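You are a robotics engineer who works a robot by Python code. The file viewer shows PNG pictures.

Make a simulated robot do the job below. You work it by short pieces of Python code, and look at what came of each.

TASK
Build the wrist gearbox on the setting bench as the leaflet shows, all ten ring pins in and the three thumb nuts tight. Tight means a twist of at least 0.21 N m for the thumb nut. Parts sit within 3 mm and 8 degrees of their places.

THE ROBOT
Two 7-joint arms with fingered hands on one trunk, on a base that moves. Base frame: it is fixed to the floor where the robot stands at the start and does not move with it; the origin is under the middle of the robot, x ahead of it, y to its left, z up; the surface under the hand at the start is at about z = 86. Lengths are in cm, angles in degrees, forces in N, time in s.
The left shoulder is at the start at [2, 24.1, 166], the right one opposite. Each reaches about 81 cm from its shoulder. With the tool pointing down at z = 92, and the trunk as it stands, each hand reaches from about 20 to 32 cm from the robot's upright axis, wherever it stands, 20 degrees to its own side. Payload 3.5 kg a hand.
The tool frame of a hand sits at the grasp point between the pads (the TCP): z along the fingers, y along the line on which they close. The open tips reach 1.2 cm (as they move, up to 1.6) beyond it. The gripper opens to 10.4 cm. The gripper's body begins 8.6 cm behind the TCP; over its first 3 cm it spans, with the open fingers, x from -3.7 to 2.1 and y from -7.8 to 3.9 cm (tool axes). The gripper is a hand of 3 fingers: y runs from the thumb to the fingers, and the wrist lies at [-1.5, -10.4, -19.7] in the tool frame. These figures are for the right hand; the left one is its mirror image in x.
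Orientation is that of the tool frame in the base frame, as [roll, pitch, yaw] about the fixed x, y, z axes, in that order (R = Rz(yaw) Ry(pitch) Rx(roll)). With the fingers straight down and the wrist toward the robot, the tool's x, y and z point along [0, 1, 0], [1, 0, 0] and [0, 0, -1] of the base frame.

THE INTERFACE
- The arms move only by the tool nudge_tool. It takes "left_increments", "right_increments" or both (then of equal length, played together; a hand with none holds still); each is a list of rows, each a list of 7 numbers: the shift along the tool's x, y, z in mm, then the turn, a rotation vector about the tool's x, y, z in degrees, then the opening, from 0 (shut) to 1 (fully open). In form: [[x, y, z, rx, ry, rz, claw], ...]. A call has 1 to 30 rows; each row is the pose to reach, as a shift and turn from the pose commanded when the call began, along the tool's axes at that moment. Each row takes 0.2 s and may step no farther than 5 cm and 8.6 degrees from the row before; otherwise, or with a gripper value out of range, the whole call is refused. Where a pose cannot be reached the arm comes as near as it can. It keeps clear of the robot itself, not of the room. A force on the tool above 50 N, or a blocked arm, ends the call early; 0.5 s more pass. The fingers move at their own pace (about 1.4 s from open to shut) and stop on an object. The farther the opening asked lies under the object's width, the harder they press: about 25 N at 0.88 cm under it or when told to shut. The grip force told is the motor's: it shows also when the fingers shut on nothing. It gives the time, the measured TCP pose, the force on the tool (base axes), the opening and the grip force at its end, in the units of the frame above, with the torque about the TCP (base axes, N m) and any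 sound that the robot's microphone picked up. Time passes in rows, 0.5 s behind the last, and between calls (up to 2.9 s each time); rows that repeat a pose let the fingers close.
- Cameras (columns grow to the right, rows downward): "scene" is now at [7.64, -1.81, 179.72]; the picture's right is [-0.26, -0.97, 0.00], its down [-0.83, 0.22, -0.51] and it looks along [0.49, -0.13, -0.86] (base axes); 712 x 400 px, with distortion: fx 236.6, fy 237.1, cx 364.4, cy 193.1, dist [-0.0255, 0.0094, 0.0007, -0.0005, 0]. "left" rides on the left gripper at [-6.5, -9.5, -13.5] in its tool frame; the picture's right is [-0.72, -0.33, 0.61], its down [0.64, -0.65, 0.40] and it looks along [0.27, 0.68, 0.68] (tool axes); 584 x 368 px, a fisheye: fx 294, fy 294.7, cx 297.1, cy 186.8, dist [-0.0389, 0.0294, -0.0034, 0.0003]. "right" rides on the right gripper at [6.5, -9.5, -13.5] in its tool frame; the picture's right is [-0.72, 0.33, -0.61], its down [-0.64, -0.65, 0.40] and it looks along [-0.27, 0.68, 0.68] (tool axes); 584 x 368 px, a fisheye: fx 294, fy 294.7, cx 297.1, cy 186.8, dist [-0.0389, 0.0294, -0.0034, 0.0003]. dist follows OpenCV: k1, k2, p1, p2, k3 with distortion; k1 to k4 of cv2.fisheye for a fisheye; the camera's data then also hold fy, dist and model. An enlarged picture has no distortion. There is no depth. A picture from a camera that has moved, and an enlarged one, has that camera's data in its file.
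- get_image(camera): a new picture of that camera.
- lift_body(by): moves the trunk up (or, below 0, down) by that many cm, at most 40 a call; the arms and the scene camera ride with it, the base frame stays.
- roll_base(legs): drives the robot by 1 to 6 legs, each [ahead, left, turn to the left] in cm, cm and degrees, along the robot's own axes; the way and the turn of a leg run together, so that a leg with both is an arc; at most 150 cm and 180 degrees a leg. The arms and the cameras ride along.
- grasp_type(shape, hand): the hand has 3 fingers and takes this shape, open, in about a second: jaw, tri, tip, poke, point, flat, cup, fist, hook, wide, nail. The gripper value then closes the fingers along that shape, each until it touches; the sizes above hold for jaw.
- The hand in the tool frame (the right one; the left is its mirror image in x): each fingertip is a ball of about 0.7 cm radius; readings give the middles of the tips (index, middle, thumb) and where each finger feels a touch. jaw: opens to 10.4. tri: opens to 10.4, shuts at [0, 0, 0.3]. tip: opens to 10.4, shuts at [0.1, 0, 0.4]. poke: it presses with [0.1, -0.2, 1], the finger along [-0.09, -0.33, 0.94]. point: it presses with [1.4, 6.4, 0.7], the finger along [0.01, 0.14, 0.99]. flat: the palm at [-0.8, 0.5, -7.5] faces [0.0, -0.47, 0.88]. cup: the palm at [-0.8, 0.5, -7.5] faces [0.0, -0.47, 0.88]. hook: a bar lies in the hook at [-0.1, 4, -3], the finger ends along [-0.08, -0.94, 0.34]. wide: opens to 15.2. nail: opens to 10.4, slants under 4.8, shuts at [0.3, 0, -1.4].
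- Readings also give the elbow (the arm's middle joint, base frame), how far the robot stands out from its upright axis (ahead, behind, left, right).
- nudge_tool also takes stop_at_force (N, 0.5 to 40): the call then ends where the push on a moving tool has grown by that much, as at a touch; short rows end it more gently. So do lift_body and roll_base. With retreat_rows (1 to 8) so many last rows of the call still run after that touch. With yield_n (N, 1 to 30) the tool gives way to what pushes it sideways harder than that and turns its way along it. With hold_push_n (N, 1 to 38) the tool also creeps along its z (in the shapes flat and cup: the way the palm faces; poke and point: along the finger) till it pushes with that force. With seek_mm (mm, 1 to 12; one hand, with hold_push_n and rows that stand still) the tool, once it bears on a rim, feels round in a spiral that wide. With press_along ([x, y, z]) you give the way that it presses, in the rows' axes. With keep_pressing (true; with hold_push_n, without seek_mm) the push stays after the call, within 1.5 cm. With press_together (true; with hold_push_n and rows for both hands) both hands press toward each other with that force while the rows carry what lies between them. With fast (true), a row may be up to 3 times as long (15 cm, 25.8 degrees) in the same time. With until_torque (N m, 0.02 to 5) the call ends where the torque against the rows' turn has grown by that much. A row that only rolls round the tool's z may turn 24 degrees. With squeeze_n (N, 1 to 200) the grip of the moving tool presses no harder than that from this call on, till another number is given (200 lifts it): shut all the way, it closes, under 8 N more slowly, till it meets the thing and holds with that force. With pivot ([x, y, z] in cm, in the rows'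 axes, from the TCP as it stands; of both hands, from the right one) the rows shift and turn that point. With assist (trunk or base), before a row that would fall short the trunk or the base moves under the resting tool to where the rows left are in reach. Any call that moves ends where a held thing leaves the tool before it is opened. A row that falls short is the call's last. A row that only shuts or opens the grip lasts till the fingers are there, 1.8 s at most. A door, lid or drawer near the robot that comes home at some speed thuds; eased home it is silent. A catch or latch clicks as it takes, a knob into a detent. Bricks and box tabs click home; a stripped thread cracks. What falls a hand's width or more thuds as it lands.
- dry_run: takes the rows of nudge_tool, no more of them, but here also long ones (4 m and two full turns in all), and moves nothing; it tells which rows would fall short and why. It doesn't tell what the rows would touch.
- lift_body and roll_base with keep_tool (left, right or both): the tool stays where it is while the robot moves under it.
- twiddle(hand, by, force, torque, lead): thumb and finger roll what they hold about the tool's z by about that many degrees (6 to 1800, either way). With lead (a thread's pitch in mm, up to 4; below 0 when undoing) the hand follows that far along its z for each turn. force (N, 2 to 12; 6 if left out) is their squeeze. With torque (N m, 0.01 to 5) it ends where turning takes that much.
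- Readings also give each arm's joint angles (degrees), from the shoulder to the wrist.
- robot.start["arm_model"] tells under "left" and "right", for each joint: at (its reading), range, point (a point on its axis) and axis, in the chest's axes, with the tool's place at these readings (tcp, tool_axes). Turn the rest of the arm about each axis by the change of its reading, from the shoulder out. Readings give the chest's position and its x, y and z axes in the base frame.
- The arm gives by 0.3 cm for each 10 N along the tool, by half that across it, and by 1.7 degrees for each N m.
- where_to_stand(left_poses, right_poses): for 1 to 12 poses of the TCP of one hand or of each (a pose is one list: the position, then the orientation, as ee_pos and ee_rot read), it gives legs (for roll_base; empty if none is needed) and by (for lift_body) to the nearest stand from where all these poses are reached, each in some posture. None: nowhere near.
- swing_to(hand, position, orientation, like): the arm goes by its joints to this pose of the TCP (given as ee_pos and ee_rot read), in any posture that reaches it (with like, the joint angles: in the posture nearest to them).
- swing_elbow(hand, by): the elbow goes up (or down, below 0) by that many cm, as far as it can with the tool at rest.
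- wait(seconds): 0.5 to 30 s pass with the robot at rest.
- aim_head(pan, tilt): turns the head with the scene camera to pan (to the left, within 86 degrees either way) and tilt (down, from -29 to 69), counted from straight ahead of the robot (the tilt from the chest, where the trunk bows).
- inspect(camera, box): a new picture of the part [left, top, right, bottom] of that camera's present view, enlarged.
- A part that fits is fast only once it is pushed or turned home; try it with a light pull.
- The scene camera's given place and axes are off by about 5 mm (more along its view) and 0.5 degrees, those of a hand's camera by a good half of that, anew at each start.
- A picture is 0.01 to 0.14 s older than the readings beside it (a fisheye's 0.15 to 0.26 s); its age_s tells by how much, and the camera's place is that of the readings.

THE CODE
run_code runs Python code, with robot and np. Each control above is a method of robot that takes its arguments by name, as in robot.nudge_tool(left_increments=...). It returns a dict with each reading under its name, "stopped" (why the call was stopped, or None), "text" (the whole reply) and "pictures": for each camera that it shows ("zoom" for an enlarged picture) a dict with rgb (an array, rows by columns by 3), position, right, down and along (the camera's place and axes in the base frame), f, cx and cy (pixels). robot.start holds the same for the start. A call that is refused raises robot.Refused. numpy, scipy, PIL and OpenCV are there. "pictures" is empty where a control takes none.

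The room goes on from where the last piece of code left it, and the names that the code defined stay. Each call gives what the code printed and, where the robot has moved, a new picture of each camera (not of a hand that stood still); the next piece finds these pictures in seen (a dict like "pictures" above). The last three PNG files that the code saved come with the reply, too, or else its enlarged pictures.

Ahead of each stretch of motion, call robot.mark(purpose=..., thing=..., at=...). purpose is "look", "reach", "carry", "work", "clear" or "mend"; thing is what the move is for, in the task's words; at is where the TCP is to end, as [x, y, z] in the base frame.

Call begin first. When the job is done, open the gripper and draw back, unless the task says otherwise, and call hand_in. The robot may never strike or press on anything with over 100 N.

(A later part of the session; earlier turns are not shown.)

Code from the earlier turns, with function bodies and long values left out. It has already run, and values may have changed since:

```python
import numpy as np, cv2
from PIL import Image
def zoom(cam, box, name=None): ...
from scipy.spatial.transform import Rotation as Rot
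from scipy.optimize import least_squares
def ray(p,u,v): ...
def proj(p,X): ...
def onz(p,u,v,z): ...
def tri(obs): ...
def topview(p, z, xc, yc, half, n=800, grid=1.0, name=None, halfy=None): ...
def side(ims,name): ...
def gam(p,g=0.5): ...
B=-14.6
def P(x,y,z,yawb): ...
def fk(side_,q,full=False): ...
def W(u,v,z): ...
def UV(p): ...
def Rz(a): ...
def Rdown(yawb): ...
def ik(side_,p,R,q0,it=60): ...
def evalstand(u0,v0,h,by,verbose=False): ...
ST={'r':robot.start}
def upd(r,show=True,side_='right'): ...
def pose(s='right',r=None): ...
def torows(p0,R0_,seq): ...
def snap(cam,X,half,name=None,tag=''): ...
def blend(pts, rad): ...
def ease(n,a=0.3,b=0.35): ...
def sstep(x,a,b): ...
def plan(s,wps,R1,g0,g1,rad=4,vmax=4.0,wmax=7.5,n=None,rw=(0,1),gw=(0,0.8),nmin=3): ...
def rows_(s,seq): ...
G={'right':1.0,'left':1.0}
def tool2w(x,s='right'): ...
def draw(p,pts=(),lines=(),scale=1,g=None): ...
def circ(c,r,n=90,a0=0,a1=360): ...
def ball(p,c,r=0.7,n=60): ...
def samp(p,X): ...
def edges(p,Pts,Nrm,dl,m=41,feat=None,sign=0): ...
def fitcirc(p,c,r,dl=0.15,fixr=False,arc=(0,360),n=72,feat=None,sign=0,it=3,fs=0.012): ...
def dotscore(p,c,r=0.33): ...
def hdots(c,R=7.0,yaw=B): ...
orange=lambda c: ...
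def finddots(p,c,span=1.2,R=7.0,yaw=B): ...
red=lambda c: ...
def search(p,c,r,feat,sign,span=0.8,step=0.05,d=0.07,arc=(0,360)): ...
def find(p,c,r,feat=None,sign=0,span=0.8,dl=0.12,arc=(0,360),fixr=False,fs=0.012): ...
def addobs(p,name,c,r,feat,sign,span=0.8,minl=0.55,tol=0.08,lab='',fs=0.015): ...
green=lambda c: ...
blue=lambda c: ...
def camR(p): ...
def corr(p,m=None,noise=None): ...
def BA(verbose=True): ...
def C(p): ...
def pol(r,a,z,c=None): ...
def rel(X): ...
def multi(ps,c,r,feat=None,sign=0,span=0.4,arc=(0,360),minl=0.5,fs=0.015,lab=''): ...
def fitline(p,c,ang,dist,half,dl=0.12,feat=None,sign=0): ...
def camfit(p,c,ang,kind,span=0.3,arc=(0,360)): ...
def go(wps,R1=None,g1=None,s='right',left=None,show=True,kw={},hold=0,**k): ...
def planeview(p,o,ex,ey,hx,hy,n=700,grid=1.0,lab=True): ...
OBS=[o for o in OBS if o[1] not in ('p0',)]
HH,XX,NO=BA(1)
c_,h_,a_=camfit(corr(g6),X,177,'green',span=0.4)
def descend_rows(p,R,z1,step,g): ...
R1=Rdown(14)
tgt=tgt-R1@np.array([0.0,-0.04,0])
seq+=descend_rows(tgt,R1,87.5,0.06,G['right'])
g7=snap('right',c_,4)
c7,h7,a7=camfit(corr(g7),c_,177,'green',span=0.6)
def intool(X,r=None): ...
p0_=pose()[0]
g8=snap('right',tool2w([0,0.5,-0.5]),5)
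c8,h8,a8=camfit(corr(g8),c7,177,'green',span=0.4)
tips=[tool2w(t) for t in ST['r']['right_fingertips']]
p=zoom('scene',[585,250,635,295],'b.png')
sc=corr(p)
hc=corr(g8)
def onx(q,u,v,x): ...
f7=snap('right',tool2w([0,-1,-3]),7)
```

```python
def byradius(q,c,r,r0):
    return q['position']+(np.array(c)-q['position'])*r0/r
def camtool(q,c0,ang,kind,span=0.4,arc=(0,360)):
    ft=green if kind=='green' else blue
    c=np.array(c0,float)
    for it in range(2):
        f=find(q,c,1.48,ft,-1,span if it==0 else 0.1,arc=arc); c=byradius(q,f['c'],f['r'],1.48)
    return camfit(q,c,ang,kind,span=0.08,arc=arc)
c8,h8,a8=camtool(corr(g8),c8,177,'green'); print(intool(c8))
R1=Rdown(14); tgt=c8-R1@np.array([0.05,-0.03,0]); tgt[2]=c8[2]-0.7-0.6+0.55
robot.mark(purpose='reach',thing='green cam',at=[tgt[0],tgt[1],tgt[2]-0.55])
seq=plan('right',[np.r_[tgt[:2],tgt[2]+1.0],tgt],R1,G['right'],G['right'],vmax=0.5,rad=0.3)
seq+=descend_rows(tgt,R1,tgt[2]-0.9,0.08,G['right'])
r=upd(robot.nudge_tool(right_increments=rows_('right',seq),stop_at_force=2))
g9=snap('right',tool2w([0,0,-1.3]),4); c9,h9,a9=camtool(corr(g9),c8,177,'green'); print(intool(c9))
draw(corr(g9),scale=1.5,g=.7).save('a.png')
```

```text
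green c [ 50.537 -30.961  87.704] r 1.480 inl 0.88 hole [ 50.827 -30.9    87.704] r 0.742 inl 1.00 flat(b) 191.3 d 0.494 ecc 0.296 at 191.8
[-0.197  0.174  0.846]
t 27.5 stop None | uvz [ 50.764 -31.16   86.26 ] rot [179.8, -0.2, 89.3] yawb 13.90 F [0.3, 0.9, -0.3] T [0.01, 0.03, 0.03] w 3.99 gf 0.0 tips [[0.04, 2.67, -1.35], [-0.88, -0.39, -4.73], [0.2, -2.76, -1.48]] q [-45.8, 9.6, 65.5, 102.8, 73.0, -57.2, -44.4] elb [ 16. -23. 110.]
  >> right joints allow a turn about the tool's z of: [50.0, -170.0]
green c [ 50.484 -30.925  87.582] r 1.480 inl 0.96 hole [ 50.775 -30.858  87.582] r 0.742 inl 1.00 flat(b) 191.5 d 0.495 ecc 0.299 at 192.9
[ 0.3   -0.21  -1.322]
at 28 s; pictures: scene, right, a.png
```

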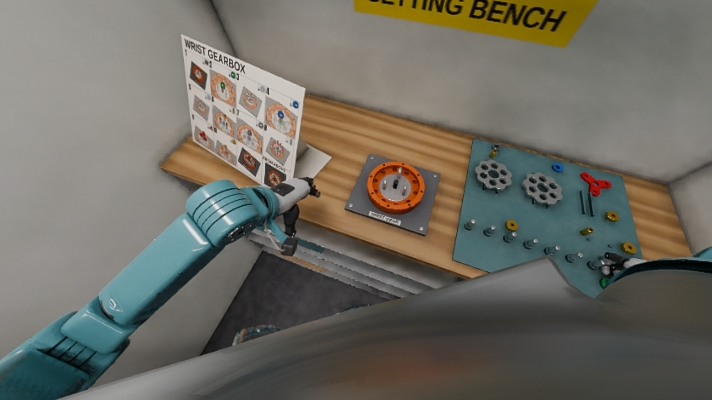

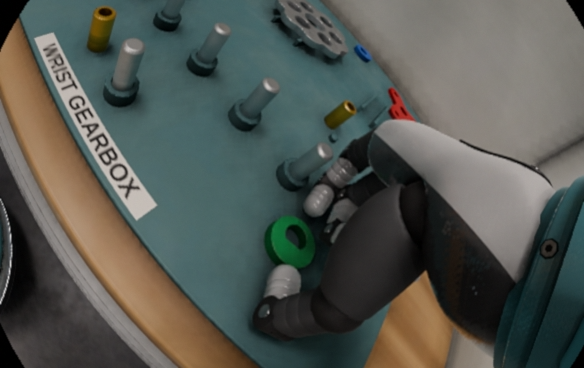

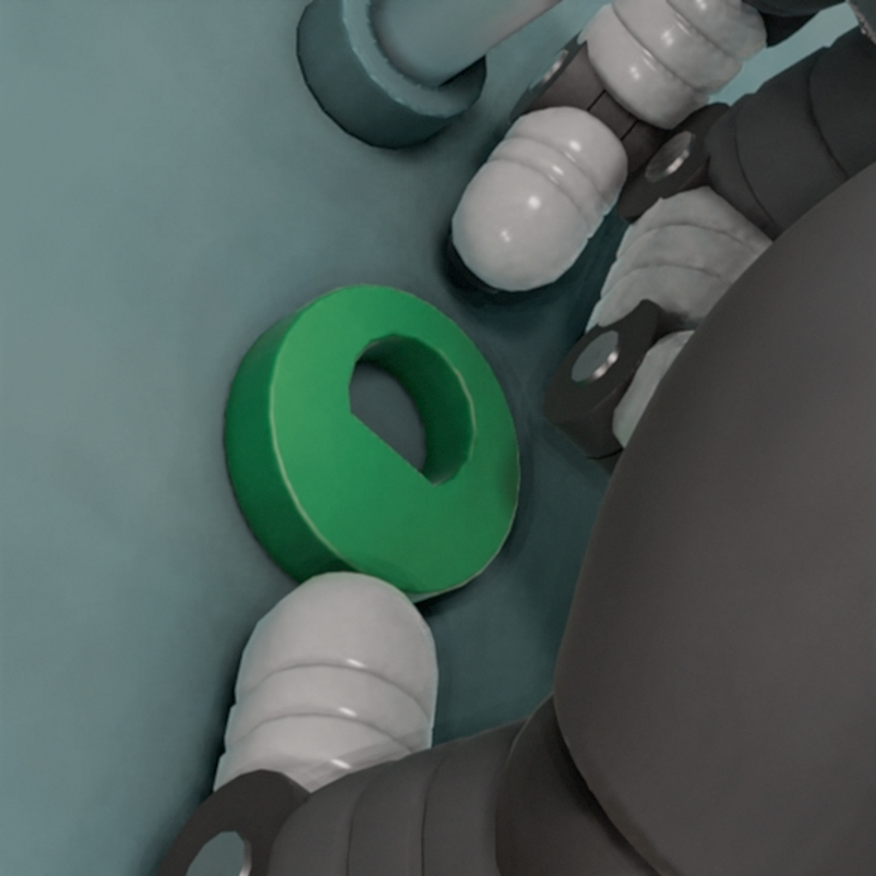

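```python
LOG=[]
def nud(rows,**kw):
    a=ST['r']; r=robot.nudge_tool(right_increments=rows,**kw); LOG.append((a,rows,kw,r)); G['right']=rows[-1][6]; return upd(r)
g=G['right']
r=nud([[1.5,-1,0,0,0,0,g],[3,-2,0,0,0,0,g],[3,-2,0,0,0,0,g],[3,-2,0,0,0,0,g]],hold_push_n=3)
g10=snap('right',tool2w([0,0,-1.3]),4); c10,h10,a10=camtool(corr(g10),c9,177,'green'); print(intool(c10))
draw(corr(g10),scale=1.5,g=.7).save('a.png')
```

```text
t 28.8 stop None | uvz [ 50.504 -30.877  86.19 ] rot [179.6, -0.1, 89.3] yawb 13.90 F [-0.1, 0.1, 3.7] T [0.03, -0.06, -0.03] w 4.02 gf 0.0 tips [[0.16, 2.58, -1.37], [-0.88, -0.39, -4.73], [0.2, -2.76, -1.48]] q [-45.8, 9.0, 65.3, 103.1, 72.9, -56.8, -44.7] elb [ 16. -22. 110.]
  >> left_mean force: [0.01, 0.08, -0.07]
  >> right_mean force: [0.2, -0.11, 3.45]
  >> right_touch: [[0.49, 2.18, -0.73], -, [0.07, -2.95, -0.7]]
  >> right joints allow a turn about the tool's z of: [50.0, -170.0]
green c [ 50.357 -30.947  87.614] r 1.480 inl 0.94 hole [ 50.643 -30.88   87.614] r 0.738 inl 1.00 flat(b) 191.5 d 0.496 ecc 0.293 at 193.1
[-0.031 -0.149 -1.425]
at 29 s; pictures: scene, a.png
```

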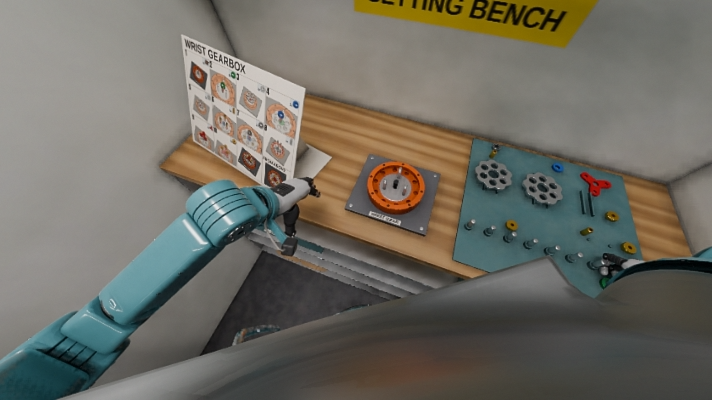

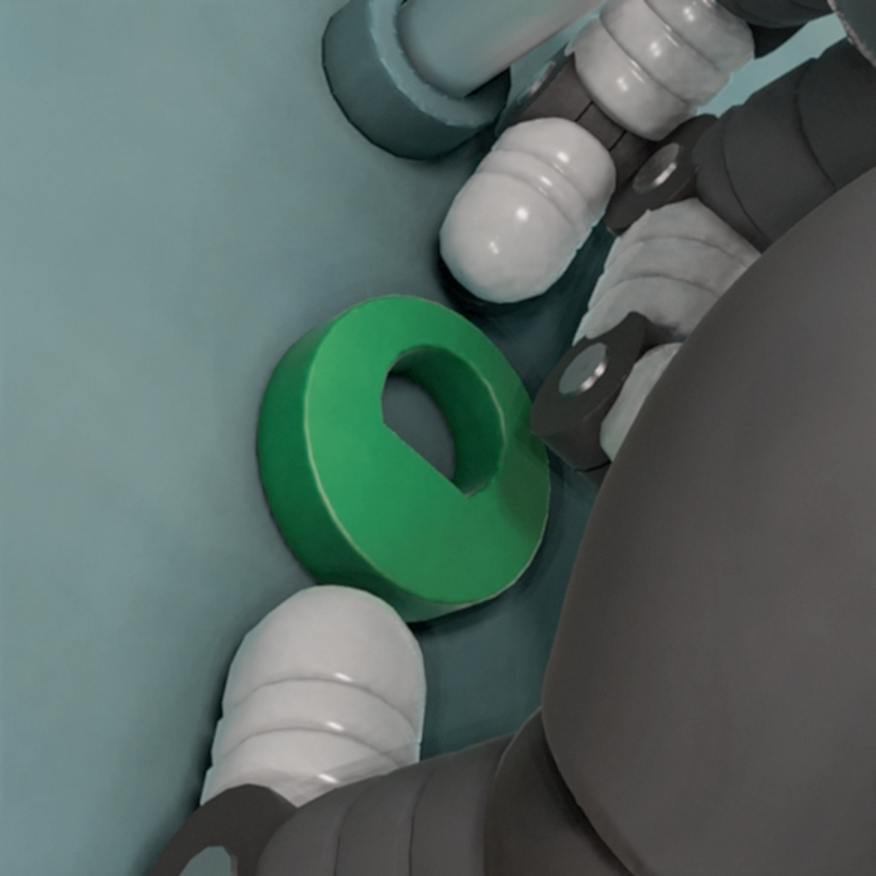

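```python
r=nud([[0,0,0,0,0,0,0.0]]*2,hold_push_n=3,squeeze_n=8)
g11=snap('right',tool2w([0,0,-1.3]),4); c11,h11,a11=camtool(corr(g11),c10,177,'green'); print(intool(c11))
draw(corr(g11),scale=1.5,g=.7).save('a.png')
```

```text
t 29.7 stop None | uvz [ 50.474 -30.76   86.11 ] rot [179.7, -0.2, 89.4] yawb 14.00 F [0.9, -0.5, 2.5] T [0.01, -0.01, -0.08] w 2.75 gf 7.2 tips [[0.26, 1.89, -1.34], [-0.88, -0.39, -4.73], [0.2, -2.32, -1.54]] q [-45.9, 8.8, 65.3, 103.4, 72.8, -56.9, -44.5] elb [ 16. -23. 110.]
  >> left_mean force: [0.12, 0.21, -0.08]
  >> right_mean force: [1.01, -0.47, 3.46]
  >> right_touch: [[0.51, 1.39, -1.01], -, [0.23, -1.64, -1.27]]
  >> right joints allow a turn about the tool's z of: [50.0, -170.0]
green c [ 50.557 -30.928  87.642] r 1.480 inl 0.82 hole [ 50.856 -30.853  87.642] r 0.733 inl 0.97 flat(b) 191.3 d 0.502 ecc 0.308 at 194.0
[-0.177  0.048 -1.533]
at 30 s; pictures: scene, right, a.png
```

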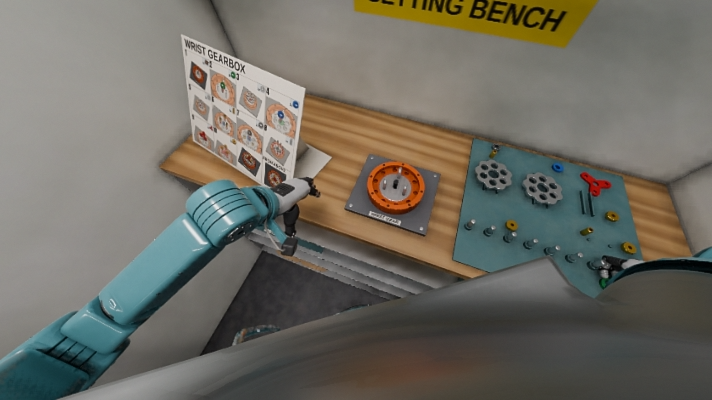

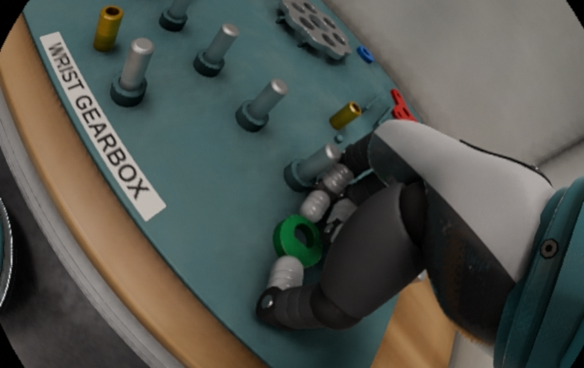

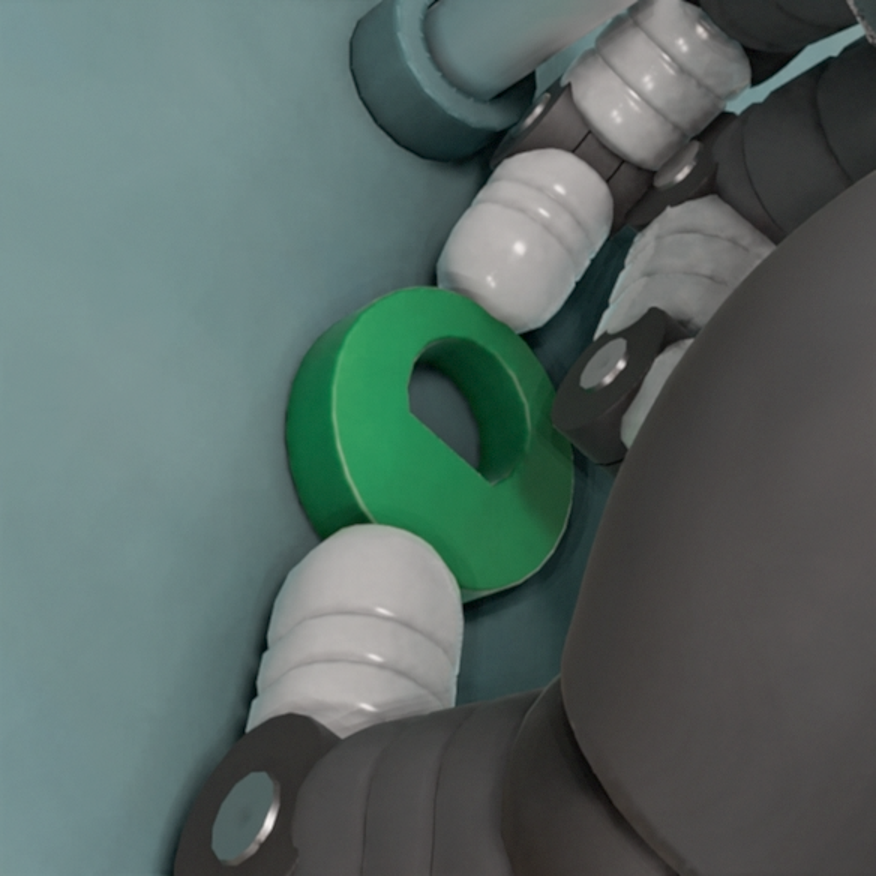

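```python
robot.mark(purpose='carry',thing='green cam',at=list(pol(0,0,89.0)))
r=nud([[0,0,-z,0,0,0,0.0] for z in (3,9,17,25,32,36,37)])
g12=snap('right',tool2w([0,0,-1.3]),4); c12,h12,a12=camtool(corr(g12),tool2w([-0.15,0.05,-1.5]),177,'green'); print(intool(c12),intool(h12))
draw(corr(g12),scale=1.5,g=.7).save('a.png')
p=zoom('scene',[595,250,645,295],'b.png')
```

```text
t 31.6 stop None | uvz [ 50.448 -30.86   89.73 ] rot [179.8, -0.2, 89.4] yawb 14.00 F [-0.3, -0.2, -0.4] T [0.03, 0.02, -0.02] w 2.41 gf 8.4 tips [[0.13, 1.99, -1.41], [-0.85, -0.26, -5.81], [0.19, -2.12, -1.49]] q [-49.2, 9.5, 68.4, 108.7, 74.0, -59.9, -39.8] elb [ 15. -23. 111.]
  >> right_touch: [[0.1, 1.4, -1.17], -, [-0.01, -1.46, -1.11]]
  >> right joints allow a turn about the tool's z of: [290.0, -170.0]
green c [ 50.272 -30.827  91.249] r 1.480 inl 0.81 hole [ 50.565 -30.761  91.249] r 0.740 inl 1.00 flat(b) 192.3 d 0.492 ecc 0.301 at 192.7
[ 0.08  -0.158 -1.52 ] [ 0.074  0.143 -1.518]
at 32 s; pictures: scene, right, a.png, b.png
```

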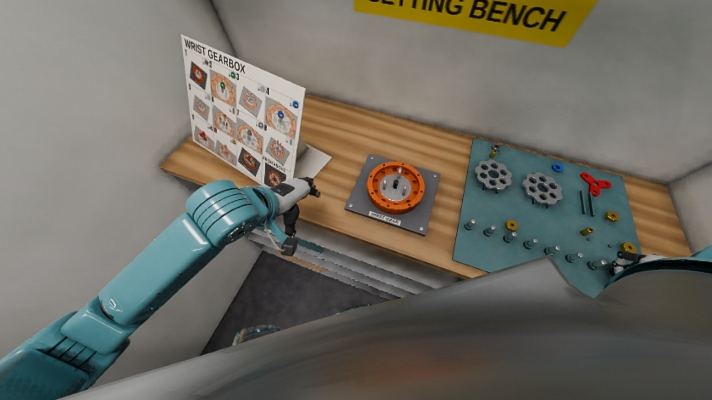

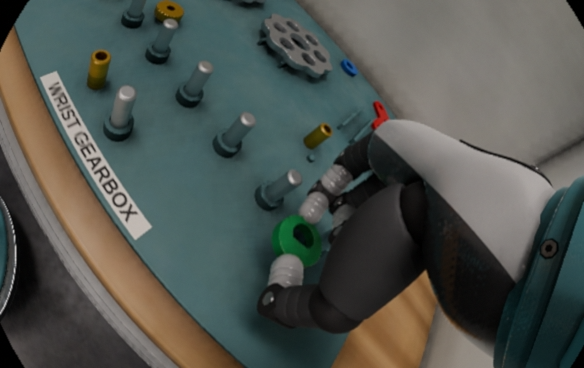

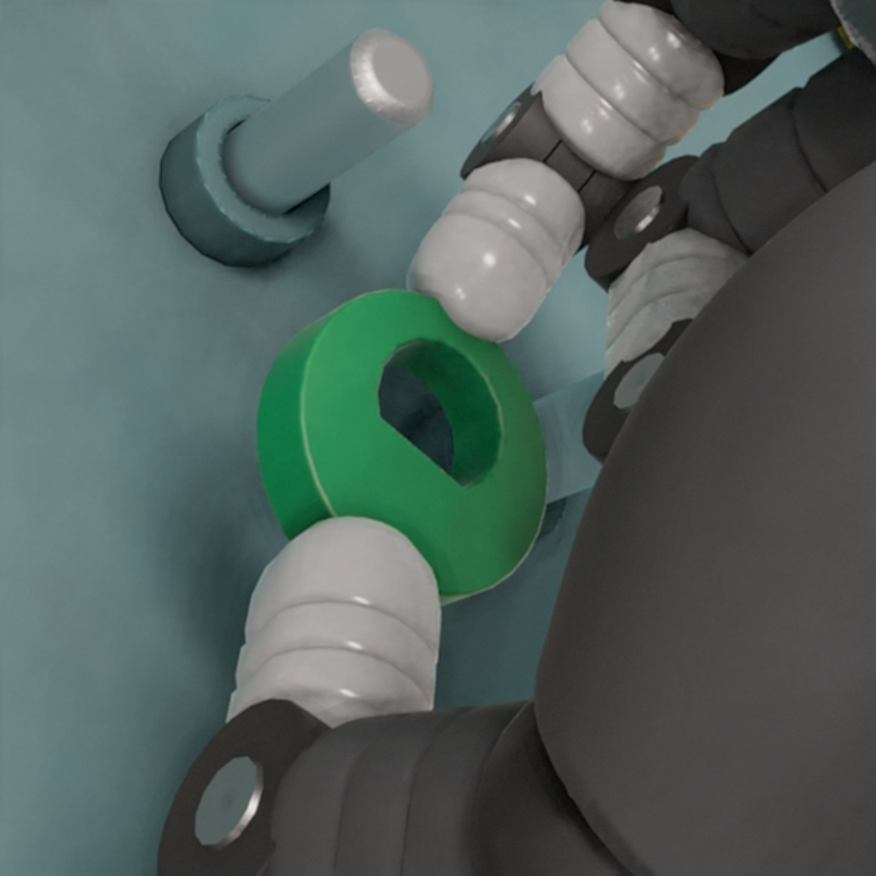

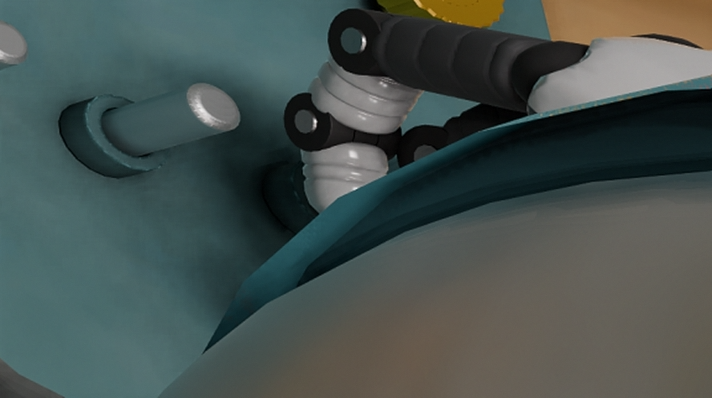

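```python
hin=intool(h12); R1=Rdown(91.8)
tgt=pol(0,0,95.0)-R1@hin; p0_=pose()[0]
seq=plan('right',[np.r_[p0_[:2],98],np.r_[tgt[:2],99],tgt],R1,0,0,rad=6,vmax=4.2,rw=(0.05,0.88))
sl_=plan('left',[W(40.6,36.4,98)],Rdown(-12),1,1,n=len(seq))
print(len(seq),robot.dry_run(right_increments=rows_('right',seq),left_increments=rows_('left',sl_))['text'])
a=ST['r']; rr=rows_('right',seq+[seq[-1]]); r=robot.nudge_tool(right_increments=rr,left_increments=rows_('left',sl_+[sl_[-1]])); LOG.append((a,rr,{},r)); upd(r); upd(r,side_='left')
k1=snap('right',pol(0,0,91),9); k2=snap('left',pol(0,0,92),9); k3=snap('scene',pol(0,0,92),9)
side([Image.fromarray(k['rgb']) for k in (k1,k2)],'a.png'); Image.fromarray(k3['rgb']).save('b.png')
```

```text
24 every row is in reach
left fingertips at the last pose, as now bent (base frame): [[53.4, 21.9, 97.7], [54.3, 23.3, 97.6], [43.2, 27.7, 97.8]]
right fingertips at the last pose, as now bent (base frame): [[61.5, 8.2, 94.8], [62.1, 5.8, 99.2], [60.6, 4.3, 94.9]]
t 36.8 stop None | uvz [57.704 21.541 93.37 ] rot [180.0, -0.2, 167.3] yawb 91.90 F [0.3, -0.2, -1.0] T [-0.02, 0.01, 0.01] w 2.36 gf 8.4 tips [[0.13, 1.99, -1.41], [-0.85, -0.26, -5.81], [0.19, -2.12, -1.49]] q [19.7, 36.9, -22.2, 110.5, 58.0, -74.1, -25.5] elb [ 47. -13. 107.]
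  >> right_touch: [[0.1, 1.39, -1.24], -, [0.01, -1.43, -1.1]]
  >> left joints allow a turn about the tool's z of: [210.0, -60.0]
  >> right joints allow a turn about the tool's z of: [120.0, -180.0]
t 36.8 stop None | uvz [40.693 36.382 97.96 ] rot [-179.9, 0.0, 63.6] yawb -11.80 F [-0.9, -0.5, -0.3] T [-0.02, -0.05, 0.01] w 10.34 gf 0.0 tips [[-0.58, 5.77, 0.31], [1.14, 5.92, 0.42], [-0.04, -5.84, 0.16]] q [36.4, 26.3, -54.4, 125.5, 32.3, -82.5, 22.5] elb [  9.  54. 107.]
  >> right_touch: [[0.1, 1.39, -1.24], -, [0.01, -1.43, -1.1]]
  >> left joints allow a turn about the tool's z of: [210.0, -60.0]
  >> right joints allow a turn about the tool's z of: [120.0, -180.0]
at 37 s; pictures: scene, right, left, a.png, b.png
```

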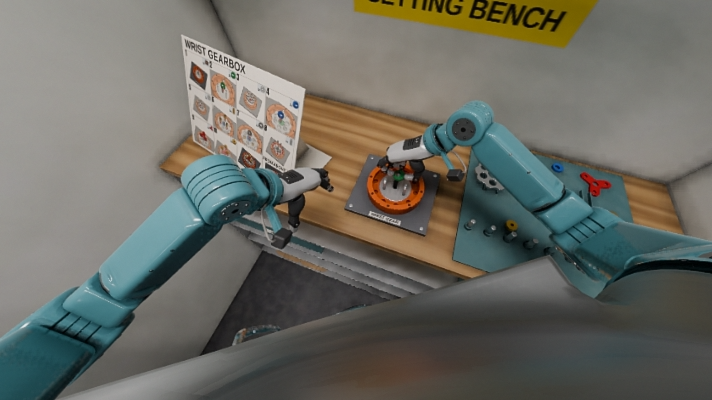

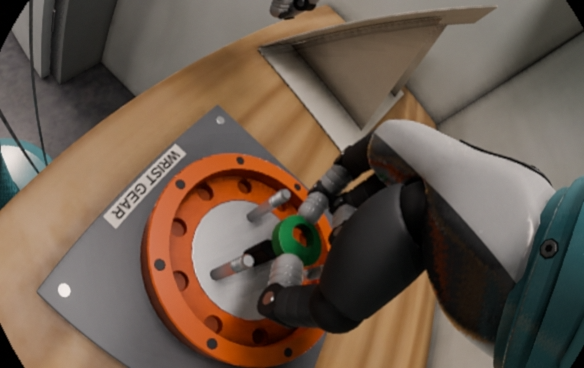

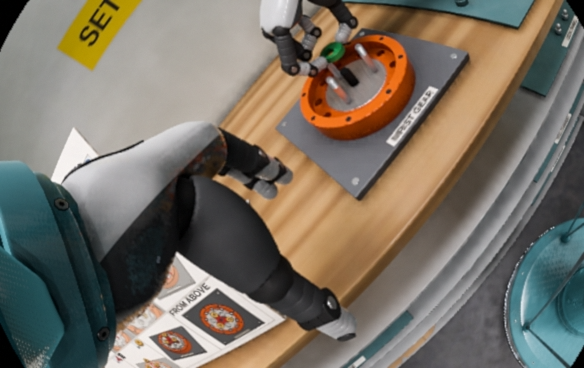

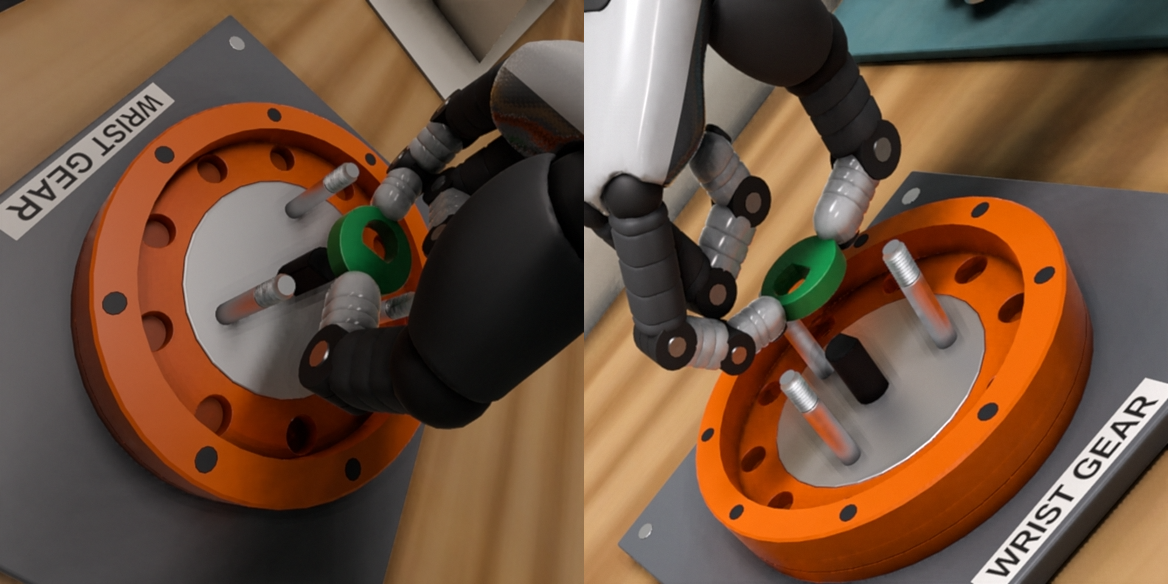

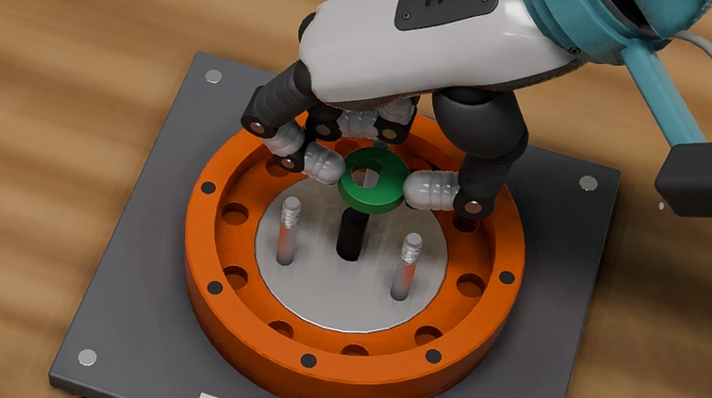

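```python
def getdots(q,span=0.6):
    c=HH[:3]; D=np.array(hdots([0,0,0],HH[4],HH[3])); t=np.linspace(0,2*np.pi,8,endpoint=False); ring=np.stack([np.cos(t),np.sin(t),0*t],1)
    g=np.arange(-span,span+.01,0.06); O=np.array([[a,b,0] for a in g for b in g])+c
    A,_=samp(q,O[:,None,None,:]+D[None,:,None,:]+0.2*ring[None,None]); Bq,_=samp(q,O[:,None,None,:]+D[None,:,None,:]+0.42*ring[None,None])
    sc=(np.sort(orange(Bq),2)[...,1]-orange(A).max(2)).clip(0).sum(1); o=O[sc.argmax()]
    out={}
    for k,d in enumerate(D):
        f=fitcirc(q,o+d,0.31,dl=0.15,n=36,feat=orange,sign=1,fs=0.012)
        if f and f['inl']>0.8 and 0.25<f['r']<0.36:
            a,_=samp(q,circ(f['c'],0.15,8)); b,_=samp(q,circ(f['c'],0.45,16))
            if np.sort(orange(b))[1]-orange(a).max()>25: out[k]=f
    return out
REG={}
def register(ps,add=False,verbose=True):
    ps=ps if isinstance(ps,list) else [ps]; p=ps[0]; ob=[]
    for pp in ps:
        q=corr(pp)
        for k,f in getdots(q).items():
            uv=proj(q,f['c'])[0]; ob.append((k,camR(pp).T@ray(pp,*uv)))
            if add: OBS.append((pp,'d%d'%k,*uv))
    D=hdots(HH[:3],HH[4],HH[3])
    def f(x):
        q=corr(p,noise=x); R=np.array([q['right'],q['down'],q['along']])
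        return np.r_[np.concatenate([np.cross(R@(D[k]-q['position']),d)/0.012 for k,d in ob]+[[]]),x[:3]/0.15,x[3:]/0.1]
    s=least_squares(f,np.zeros(6),loss='soft_l1',f_scale=2); REG[(p['cam'],p['t'])]=s.x
    if verbose: print('reg',p['cam'],[k for k,_ in ob],s.x,'rms %.3f'%(0.012*np.sqrt(np.mean(s.fun[:-6]**2)*1.5) if ob else 0))
    return s.x
def Q(p): return corr(p,noise=REG.get((p['cam'],p['t'])))
for k in (k1,k2,k3): register(k,add=True)
HH,XX,NO=BA(1)
for k in (k1,k2,k3): register(k)
X0=tool2w(hin)
z1=snap('right',X0,3); z2=snap('left',X0,3); z3=snap('scene',X0,3)
o1=[];o2=[]
for z in (z1,z2,z3):
    c,h,a=camfit(Q(z),X0-0.3*Rz(B)@[0,1,0],B-90,'green',span=0.6); o1.append((Q(z),*proj(Q(z),c)[0])); o2.append((Q(z),*proj(Q(z),h)[0]))
for o in (o1,o2): X,res=tri(o); print(rel(X),res)
side([draw(Q(z),lines=[circ(tri(o1)[0],1.48),circ(tri(o2)[0],.74,50)],g=.7) for z in (z1,z2,z3)],'a.png')
```

```text
reg right [3, 4, 5, 6, 7] [-0.018 -0.215  0.057 -0.031 -0.009  0.039] rms 0.001
reg left [2, 3, 4, 5, 6] [-0.169 -0.04   0.058  0.04   0.015 -0.073] rms 0.003
reg scene [2, 3, 4, 5, 6] [ 0.01   0.015  0.036 -0.025  0.016  0.004] rms 0.004
rms 0.31994776416399323
scene [ 0.251 -0.217  0.596  0.306 -0.213 -0.264] [0.103 0.125 0.12  0.085 0.079 0.085]
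left [ 0.169  0.064 -0.615  0.043 -0.167  0.159] [0.093 0.094 0.107 0.089 0.091 0.079]
right [ 0.067 -0.169  0.332 -0.049  0.065  0.251] [0.058 0.062 0.114 0.092 0.081 0.075]
housing [57.579 21.675 90.492] [-14.549   6.954] [0.073 0.065 0.124 0.087 0.01 ]
reg right [3, 4, 5, 6, 7] [ 0.002 -0.085  0.027 -0.017 -0.007  0.028] rms 0.001
reg left [1, 2, 3, 4, 5, 6] [-0.121 -0.042  0.049  0.048  0.037 -0.05 ] rms 0.003
reg scene [2, 3, 4, 5, 6] [ 0.015  0.016  0.019 -0.021  0.014  0.002] rms 0.003
green c [57.7   21.299 94.889] r 1.493 inl 0.74 hole [57.702 21.615 94.889] r 0.759 inl 0.89 flat(b) -87.6 d 0.493 ecc 0.316 at -90.3
green c [57.573 21.38  94.889] r 1.472 inl 0.74 hole [57.62  21.657 94.889] r 0.745 inl 0.74 flat(b) -89.1 d 0.489 ecc 0.281 at -99.6
green c [57.678 21.35  94.889] r 1.504 inl 0.81 hole [57.658 21.648 94.889] r 0.751 inl 0.90 flat(b) -88.3 d 0.524 ecc 0.299 at -86.0
[  0.144  -0.331  94.818   0.361 -66.435] [0.01 0.02 0.01]
[  0.124  -0.034  94.846   0.129 -15.143] [0.02 0.01 0.02]
at 37 s; pictures: a.png
```

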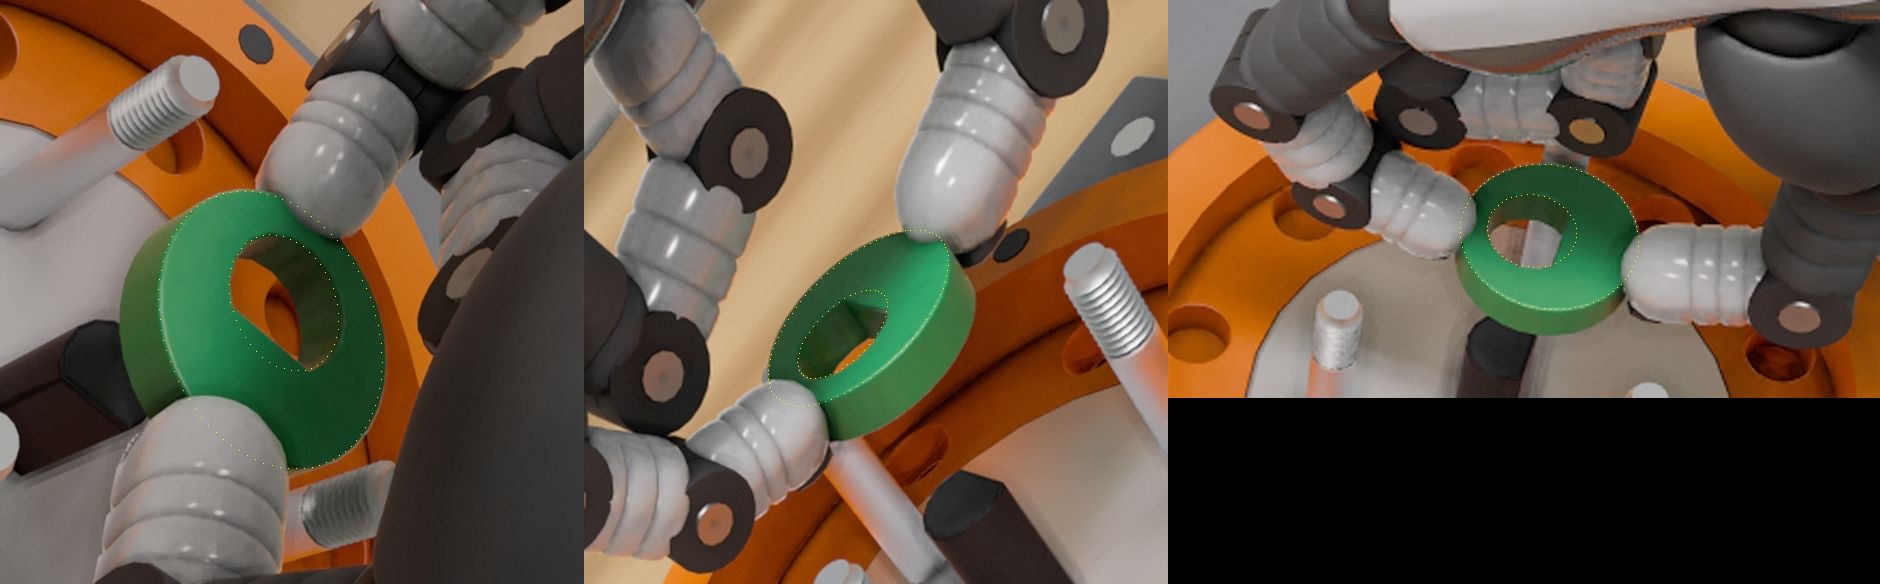

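```python
def mcirc(cx,cy,z,r,a0=0,a1=360,n=48,out=1,facing=0):
    t=np.radians(np.linspace(a0,a1,n,endpoint=False)); N=np.stack([np.cos(t),np.sin(t),0*t],1)
    return dict(P=np.array([cx,cy,z])+r*N,N=N*out,facing=facing)   # N points out of the material
def mline(c,ang,half,z,n=12,out=1):
    nn=np.array([np.cos(np.radians(ang)),np.sin(np.radians(ang)),0]); t=np.array([-nn[1],nn[0],0]); s=np.linspace(-half,half,n)
    return dict(P=np.array([c[0],c[1],z])+s[:,None]*t,N=np.tile(nn*out,(n,1)),facing=0)
def cam_model(e):   # origin: hole centre on top face, +x = flat normal
    return [mcirc(e,0,0,1.48,n=64),mcirc(0,0,0,0.742,55,305,36,out=-1),mline((0.497,0),0,0.42,0,out=-1),mcirc(e,0,-0.7,1.48,n=64,facing=1)]
def PR(x): return Rot.from_rotvec(np.radians([x[3],x[4],0])).as_matrix()@Rz(x[5])
def fitpose(qs,model,x0,feat=None,sign=0,dls=(0.2,0.1,0.06,0.05),prior=None,fs=0.012,wmin=60,verbose=True,free=(0,1,2,3,4,5)):
    x=np.array(x0,float); P=np.concatenate([m['P'] for m in model]); N=np.concatenate([m['N'] for m in model]); Fc=np.concatenate([np.full(len(m['P']),m['facing']) for m in model])
    free=list(free); xs=x.copy()
    for dl in dls:
        R=PR(x); Pw=P@R.T+x[:3]; Nw=N@R.T; data=[]
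        for q in qs:
            v=q['position']-Pw; vh=v.copy(); vh[:,2]=0; vh/=np.linalg.norm(vh,axis=1,keepdims=True)
            vis=(Fc==0)|(Fc*(vh*Nw).sum(1)>0.25)
            E,w,good=edges(q,Pw,Nw,dl,feat=feat,sign=sign,m=31); ok=vis&good&(w>wmin)
            if ok.sum()==0: data.append(None); continue
            d=E[ok]-q['position']; T=np.cross(R[:,2],Nw[ok]); nn=np.cross(d,T); nn/=np.linalg.norm(nn,axis=1,keepdims=True)
            data.append((P[ok],nn,q['position'],vis.sum()))
        def f(y,split=False):
            xx=x.copy(); xx[free]=y; R=PR(xx); o=[((D[0]@R.T+xx[:3]-D[2])*D[1]).sum(1) for D in data if D]
            if split: return o
            if prior is not None: o.append(((xx-xs)/np.array(prior))[free]*fs*0.7)
            return np.concatenate(o)
        s=least_squares(f,x[free],loss='cauchy',f_scale=max(fs,dl/4)); s=least_squares(f,s.x,loss='cauchy',f_scale=fs); x[free]=s.x
    o=f(x[free],True); q_=[round(float((np.abs(a)<2*fs).sum()/D[3]),2) for a,D in zip(o,[D for D in data if D])]
    if verbose: print('pose rel',rel(x[:3])[:3],'tilt(u,v axes)',(Rz(-HH[3])@[x[3],x[4],0])[:2],'yaw %.2f'%(x[5]-HH[3]),'inl',q_)
    return x
def mdraw(q,model,x,g=.7,scale=1):
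    R=PR(x); return draw(q,lines=[m['P']@R.T+x[:3] for m in model],g=g,scale=scale)
MG=cam_model(0.3); MB=cam_model(-0.3)
xg=fitpose([Q(z) for z in (z1,z2,z3)],MG,np.r_[tri(o2)[0],0,0,HH[3]-88.5])
for z in (z1,z2,z3): fitpose([Q(z)],MG,xg,dls=(0.06,0.05))
ZF=HH[2]-1.43; print(ZF)
```

```text
pose rel [ 0.123 -0.032 94.847] tilt(u,v axes) [ 0.52  -1.131] yaw -91.15 inl [0.74, 0.72, 0.88]
pose rel [ 0.085 -0.113 94.957] tilt(u,v axes) [ 0.419 -0.01 ] yaw -90.55 inl [0.87]
pose rel [ 0.014 -0.004 94.907] tilt(u,v axes) [ 0.661 -1.174] yaw -89.22 inl [0.8]
pose rel [-0.042 -0.048 95.063] tilt(u,v axes) [ 0.174 -0.047] yaw -91.56 inl [0.91]
89.0622956475243
at 37 s; pictures: none, as the robot has not moved
```

```python
def shift(dw,dyaw=0,n=4,g=None,about=None,tilt=(0,0),hold=1,lat_end=0.7,**kw):
    # dw: wanted world shift of the point 'about'; turn about it
    p0,R0_=pose(); g1=G['right'] if g is None else g; seq=[]; about=p0 if about is None else np.array(about)
    rv=np.radians([tilt[0],tilt[1],dyaw])
    for f in ease(n):
        fl=min(1,f/lat_end); Rd=Rot.from_rotvec(rv*fl).as_matrix()
        seq.append((about+Rd@(p0-about)+np.array([dw[0]*fl,dw[1]*fl,dw[2]*f]),Rd@R0_,G['right']+(g1-G['right'])*f))
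    return nud(rows_('right',seq+[seq[-1]]*hold),**kw)
def look(model,x0,half=3,cams=('right','left','scene'),name='a.png',**k):
    qs=[]
    for c in cams:
        try:
            register(snap(c,pol(0,0,HH[2]),8.5),add=False,verbose=False); qs.append(Q(snap(c,x0[:3]-[0,0,0.3],half)))
        except robot.Refused as e: print(c,e)
    x=fitpose(qs,model,x0,**k)
    side([mdraw(q,model,x) for q in qs],name); ST['qs']=qs
    return x
d=np.r_[HH[:2]-xg[:2],-2.0]
r=shift(d,n=5,stop_at_force=3)
xg1=look(MG,xg+np.r_[d,0,0,0],dls=(0.3,0.15,0.08,0.05))
```

```text
t 38.2 stop None | uvz [57.704 21.458 91.36 ] rot [180.0, -0.2, 167.3] yawb 91.90 F [-0.3, 0.6, -0.5] T [-0.01, 0.01, 0.0] w 2.36 gf 7.4 tips [[0.13, 1.99, -1.41], [-0.85, -0.26, -5.81], [0.19, -2.12, -1.49]] q [18.3, 36.1, -23.1, 108.2, 57.0, -71.4, -27.4] elb [ 46. -13. 106.]
  >> right_touch: [[0.12, 1.39, -1.26], -, [-0.03, -1.48, -1.08]]
  >> right joints allow a turn about the tool's z of: [110.0, -170.0]
pose rel [ 0.019  0.113 92.965] tilt(u,v axes) [ 0.957 -1.507] yaw -91.19 inl [0.76, 0.8, 0.29]
at 38 s; pictures: scene, right, a.png
```

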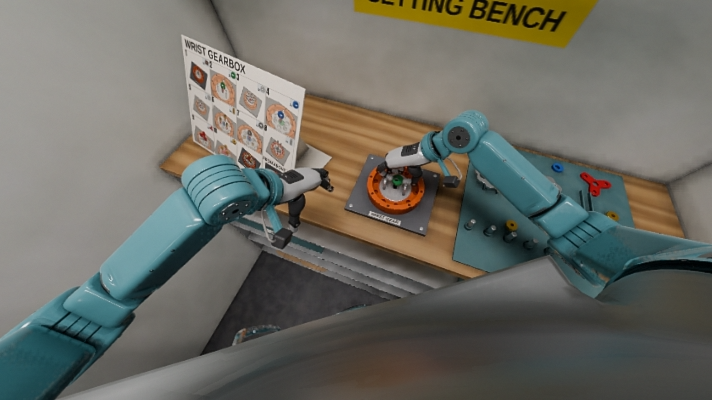

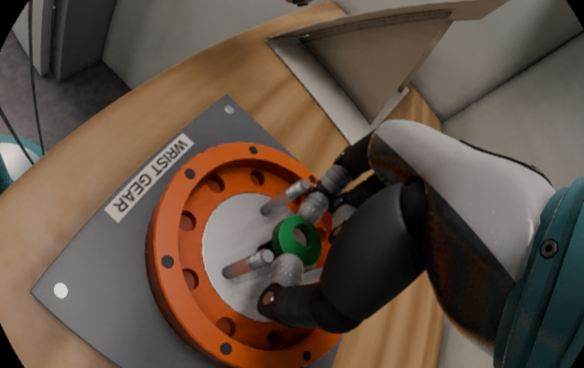

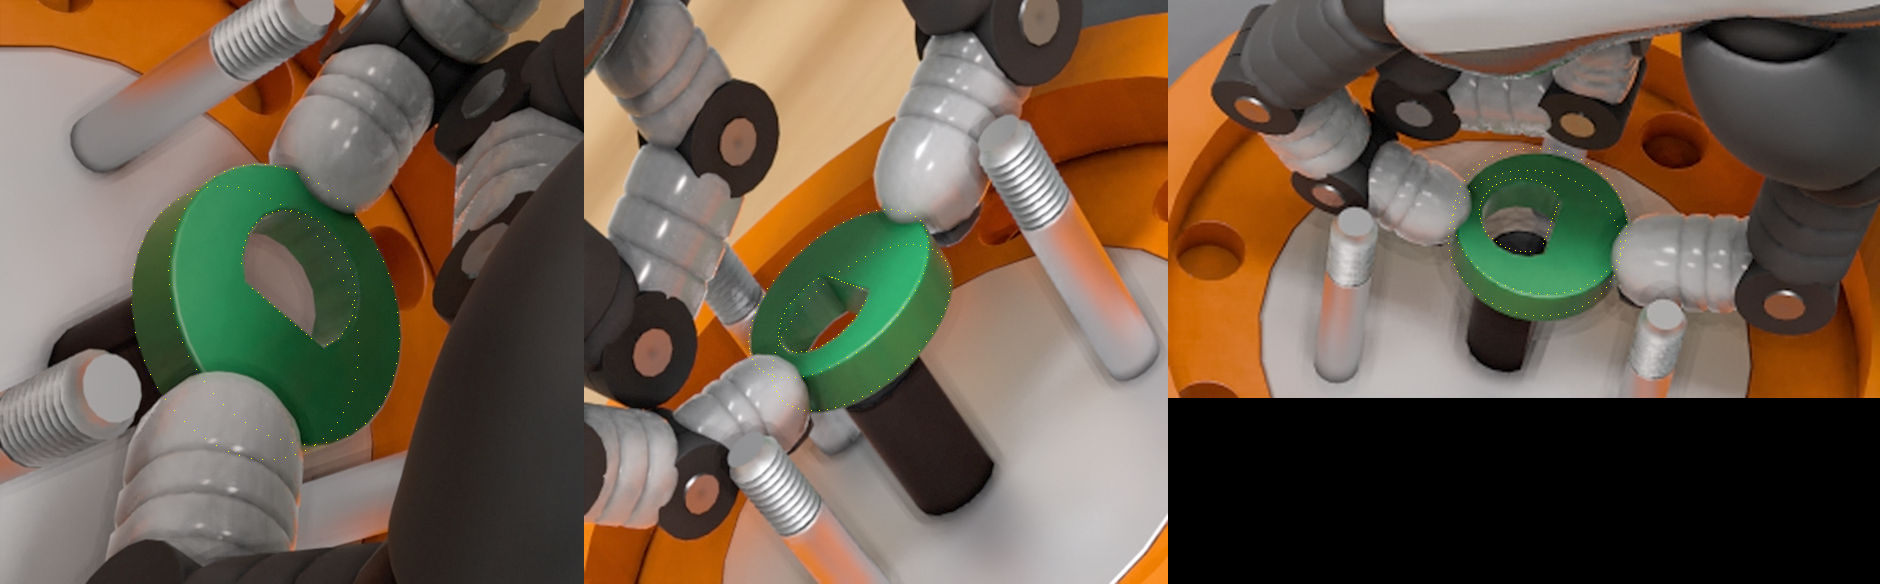

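```python
upd(robot.wait(seconds=0.5))
xg1=look(MG,xg1,dls=(0.3,0.15,0.08,0.05))
```

```text
t 38.7 stop None | uvz [57.709 21.439 91.37 ] rot [180.0, -0.2, 167.3] yawb 91.90 F [0.4, 1.1, 0.2] T [0.01, -0.01, -0.01] w 2.36 gf 7.8 tips [[0.13, 1.99, -1.41], [-0.85, -0.26, -5.81], [0.19, -2.12, -1.49]] q [18.3, 36.2, -23.1, 108.2, 57.0, -71.4, -27.4] elb [ 46. -13. 106.]
  >> left_mean force: [0.15, 0.23, 0.28]
  >> right_mean force: [-0.23, 0.14, 0.14]
  >> right_touch: [[0.01, 1.4, -1.21], -, [-0.06, -1.55, -1.1]]
pose rel [ 0.026  0.065 92.833] tilt(u,v axes) [ 0.4   -1.227] yaw -92.16 inl [0.76, 0.73, 0.75]
at 39 s; pictures: scene, a.png
```

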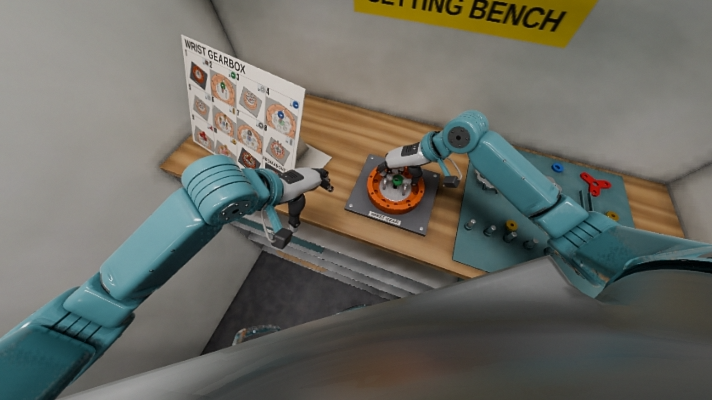

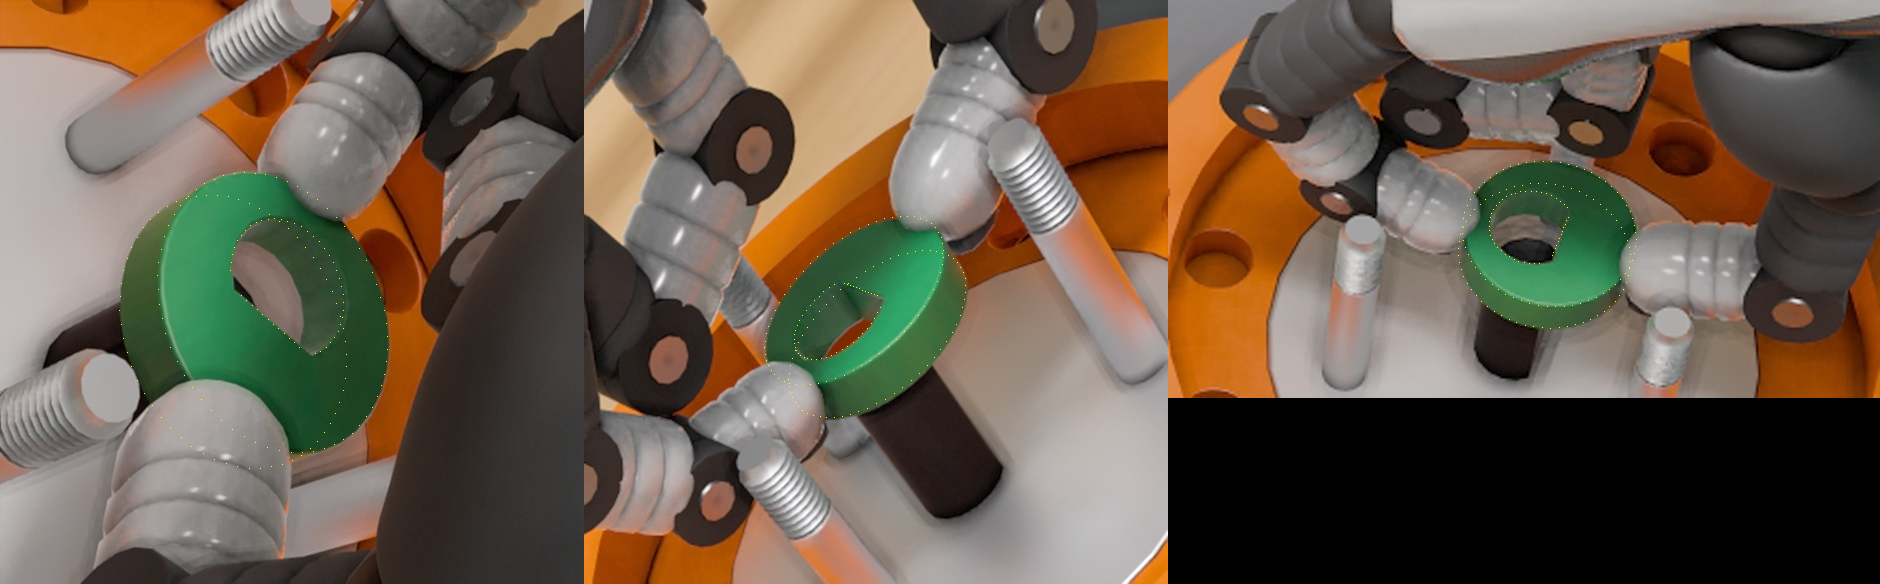

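```python
def bottom(x,h): return x[:3]+PR(x)@[0,0,-h]
def settle(): return upd(robot.wait(seconds=0.5),show=False)
d=np.r_[HH[:2]-bottom(xg1,0.7)[:2],-0.42]
r=shift(d,n=3,hold=0); settle()
xg2=look(MG,xg1+np.r_[d,0,0,0],dls=(0.2,0.1,0.06,0.05)); print(rel(bottom(xg2,.7)))
for q in ST['qs']: print(np.array(fitline(q,xg2[:3],xg2[5],0.497,0.42,feat=green,sign=1))-[HH[3],0])
```

```text
t 39.5 stop None | uvz [57.355 21.491 90.92 ] rot [180.0, -0.2, 167.3] yawb 91.90 F [-0.8, 0.3, -1.0] T [0.02, -0.03, 0.01] w 2.36 gf 7.7 tips [[0.13, 1.99, -1.41], [-0.85, -0.26, -5.81], [0.19, -2.12, -1.49]] q [17.7, 36.2, -23.2, 108.3, 56.7, -70.9, -27.5] elb [ 46. -13. 106.]
  >> right_touch: [[0.09, 1.4, -1.26], -, [0.02, -1.47, -1.16]]
  >> right joints allow a turn about the tool's z of: [110.0, -170.0]
pose rel [-0.177 -0.033 92.448] tilt(u,v axes) [ 0.688 -1.408] yaw -93.92 inl [0.76, 0.74, 0.68]
[  -0.16    -0.024   91.749    0.162 -171.434]
[-88.945   0.478]
[-89.136   0.507]
[-90.585   0.474]
at 40 s; pictures: scene, right, a.png
```

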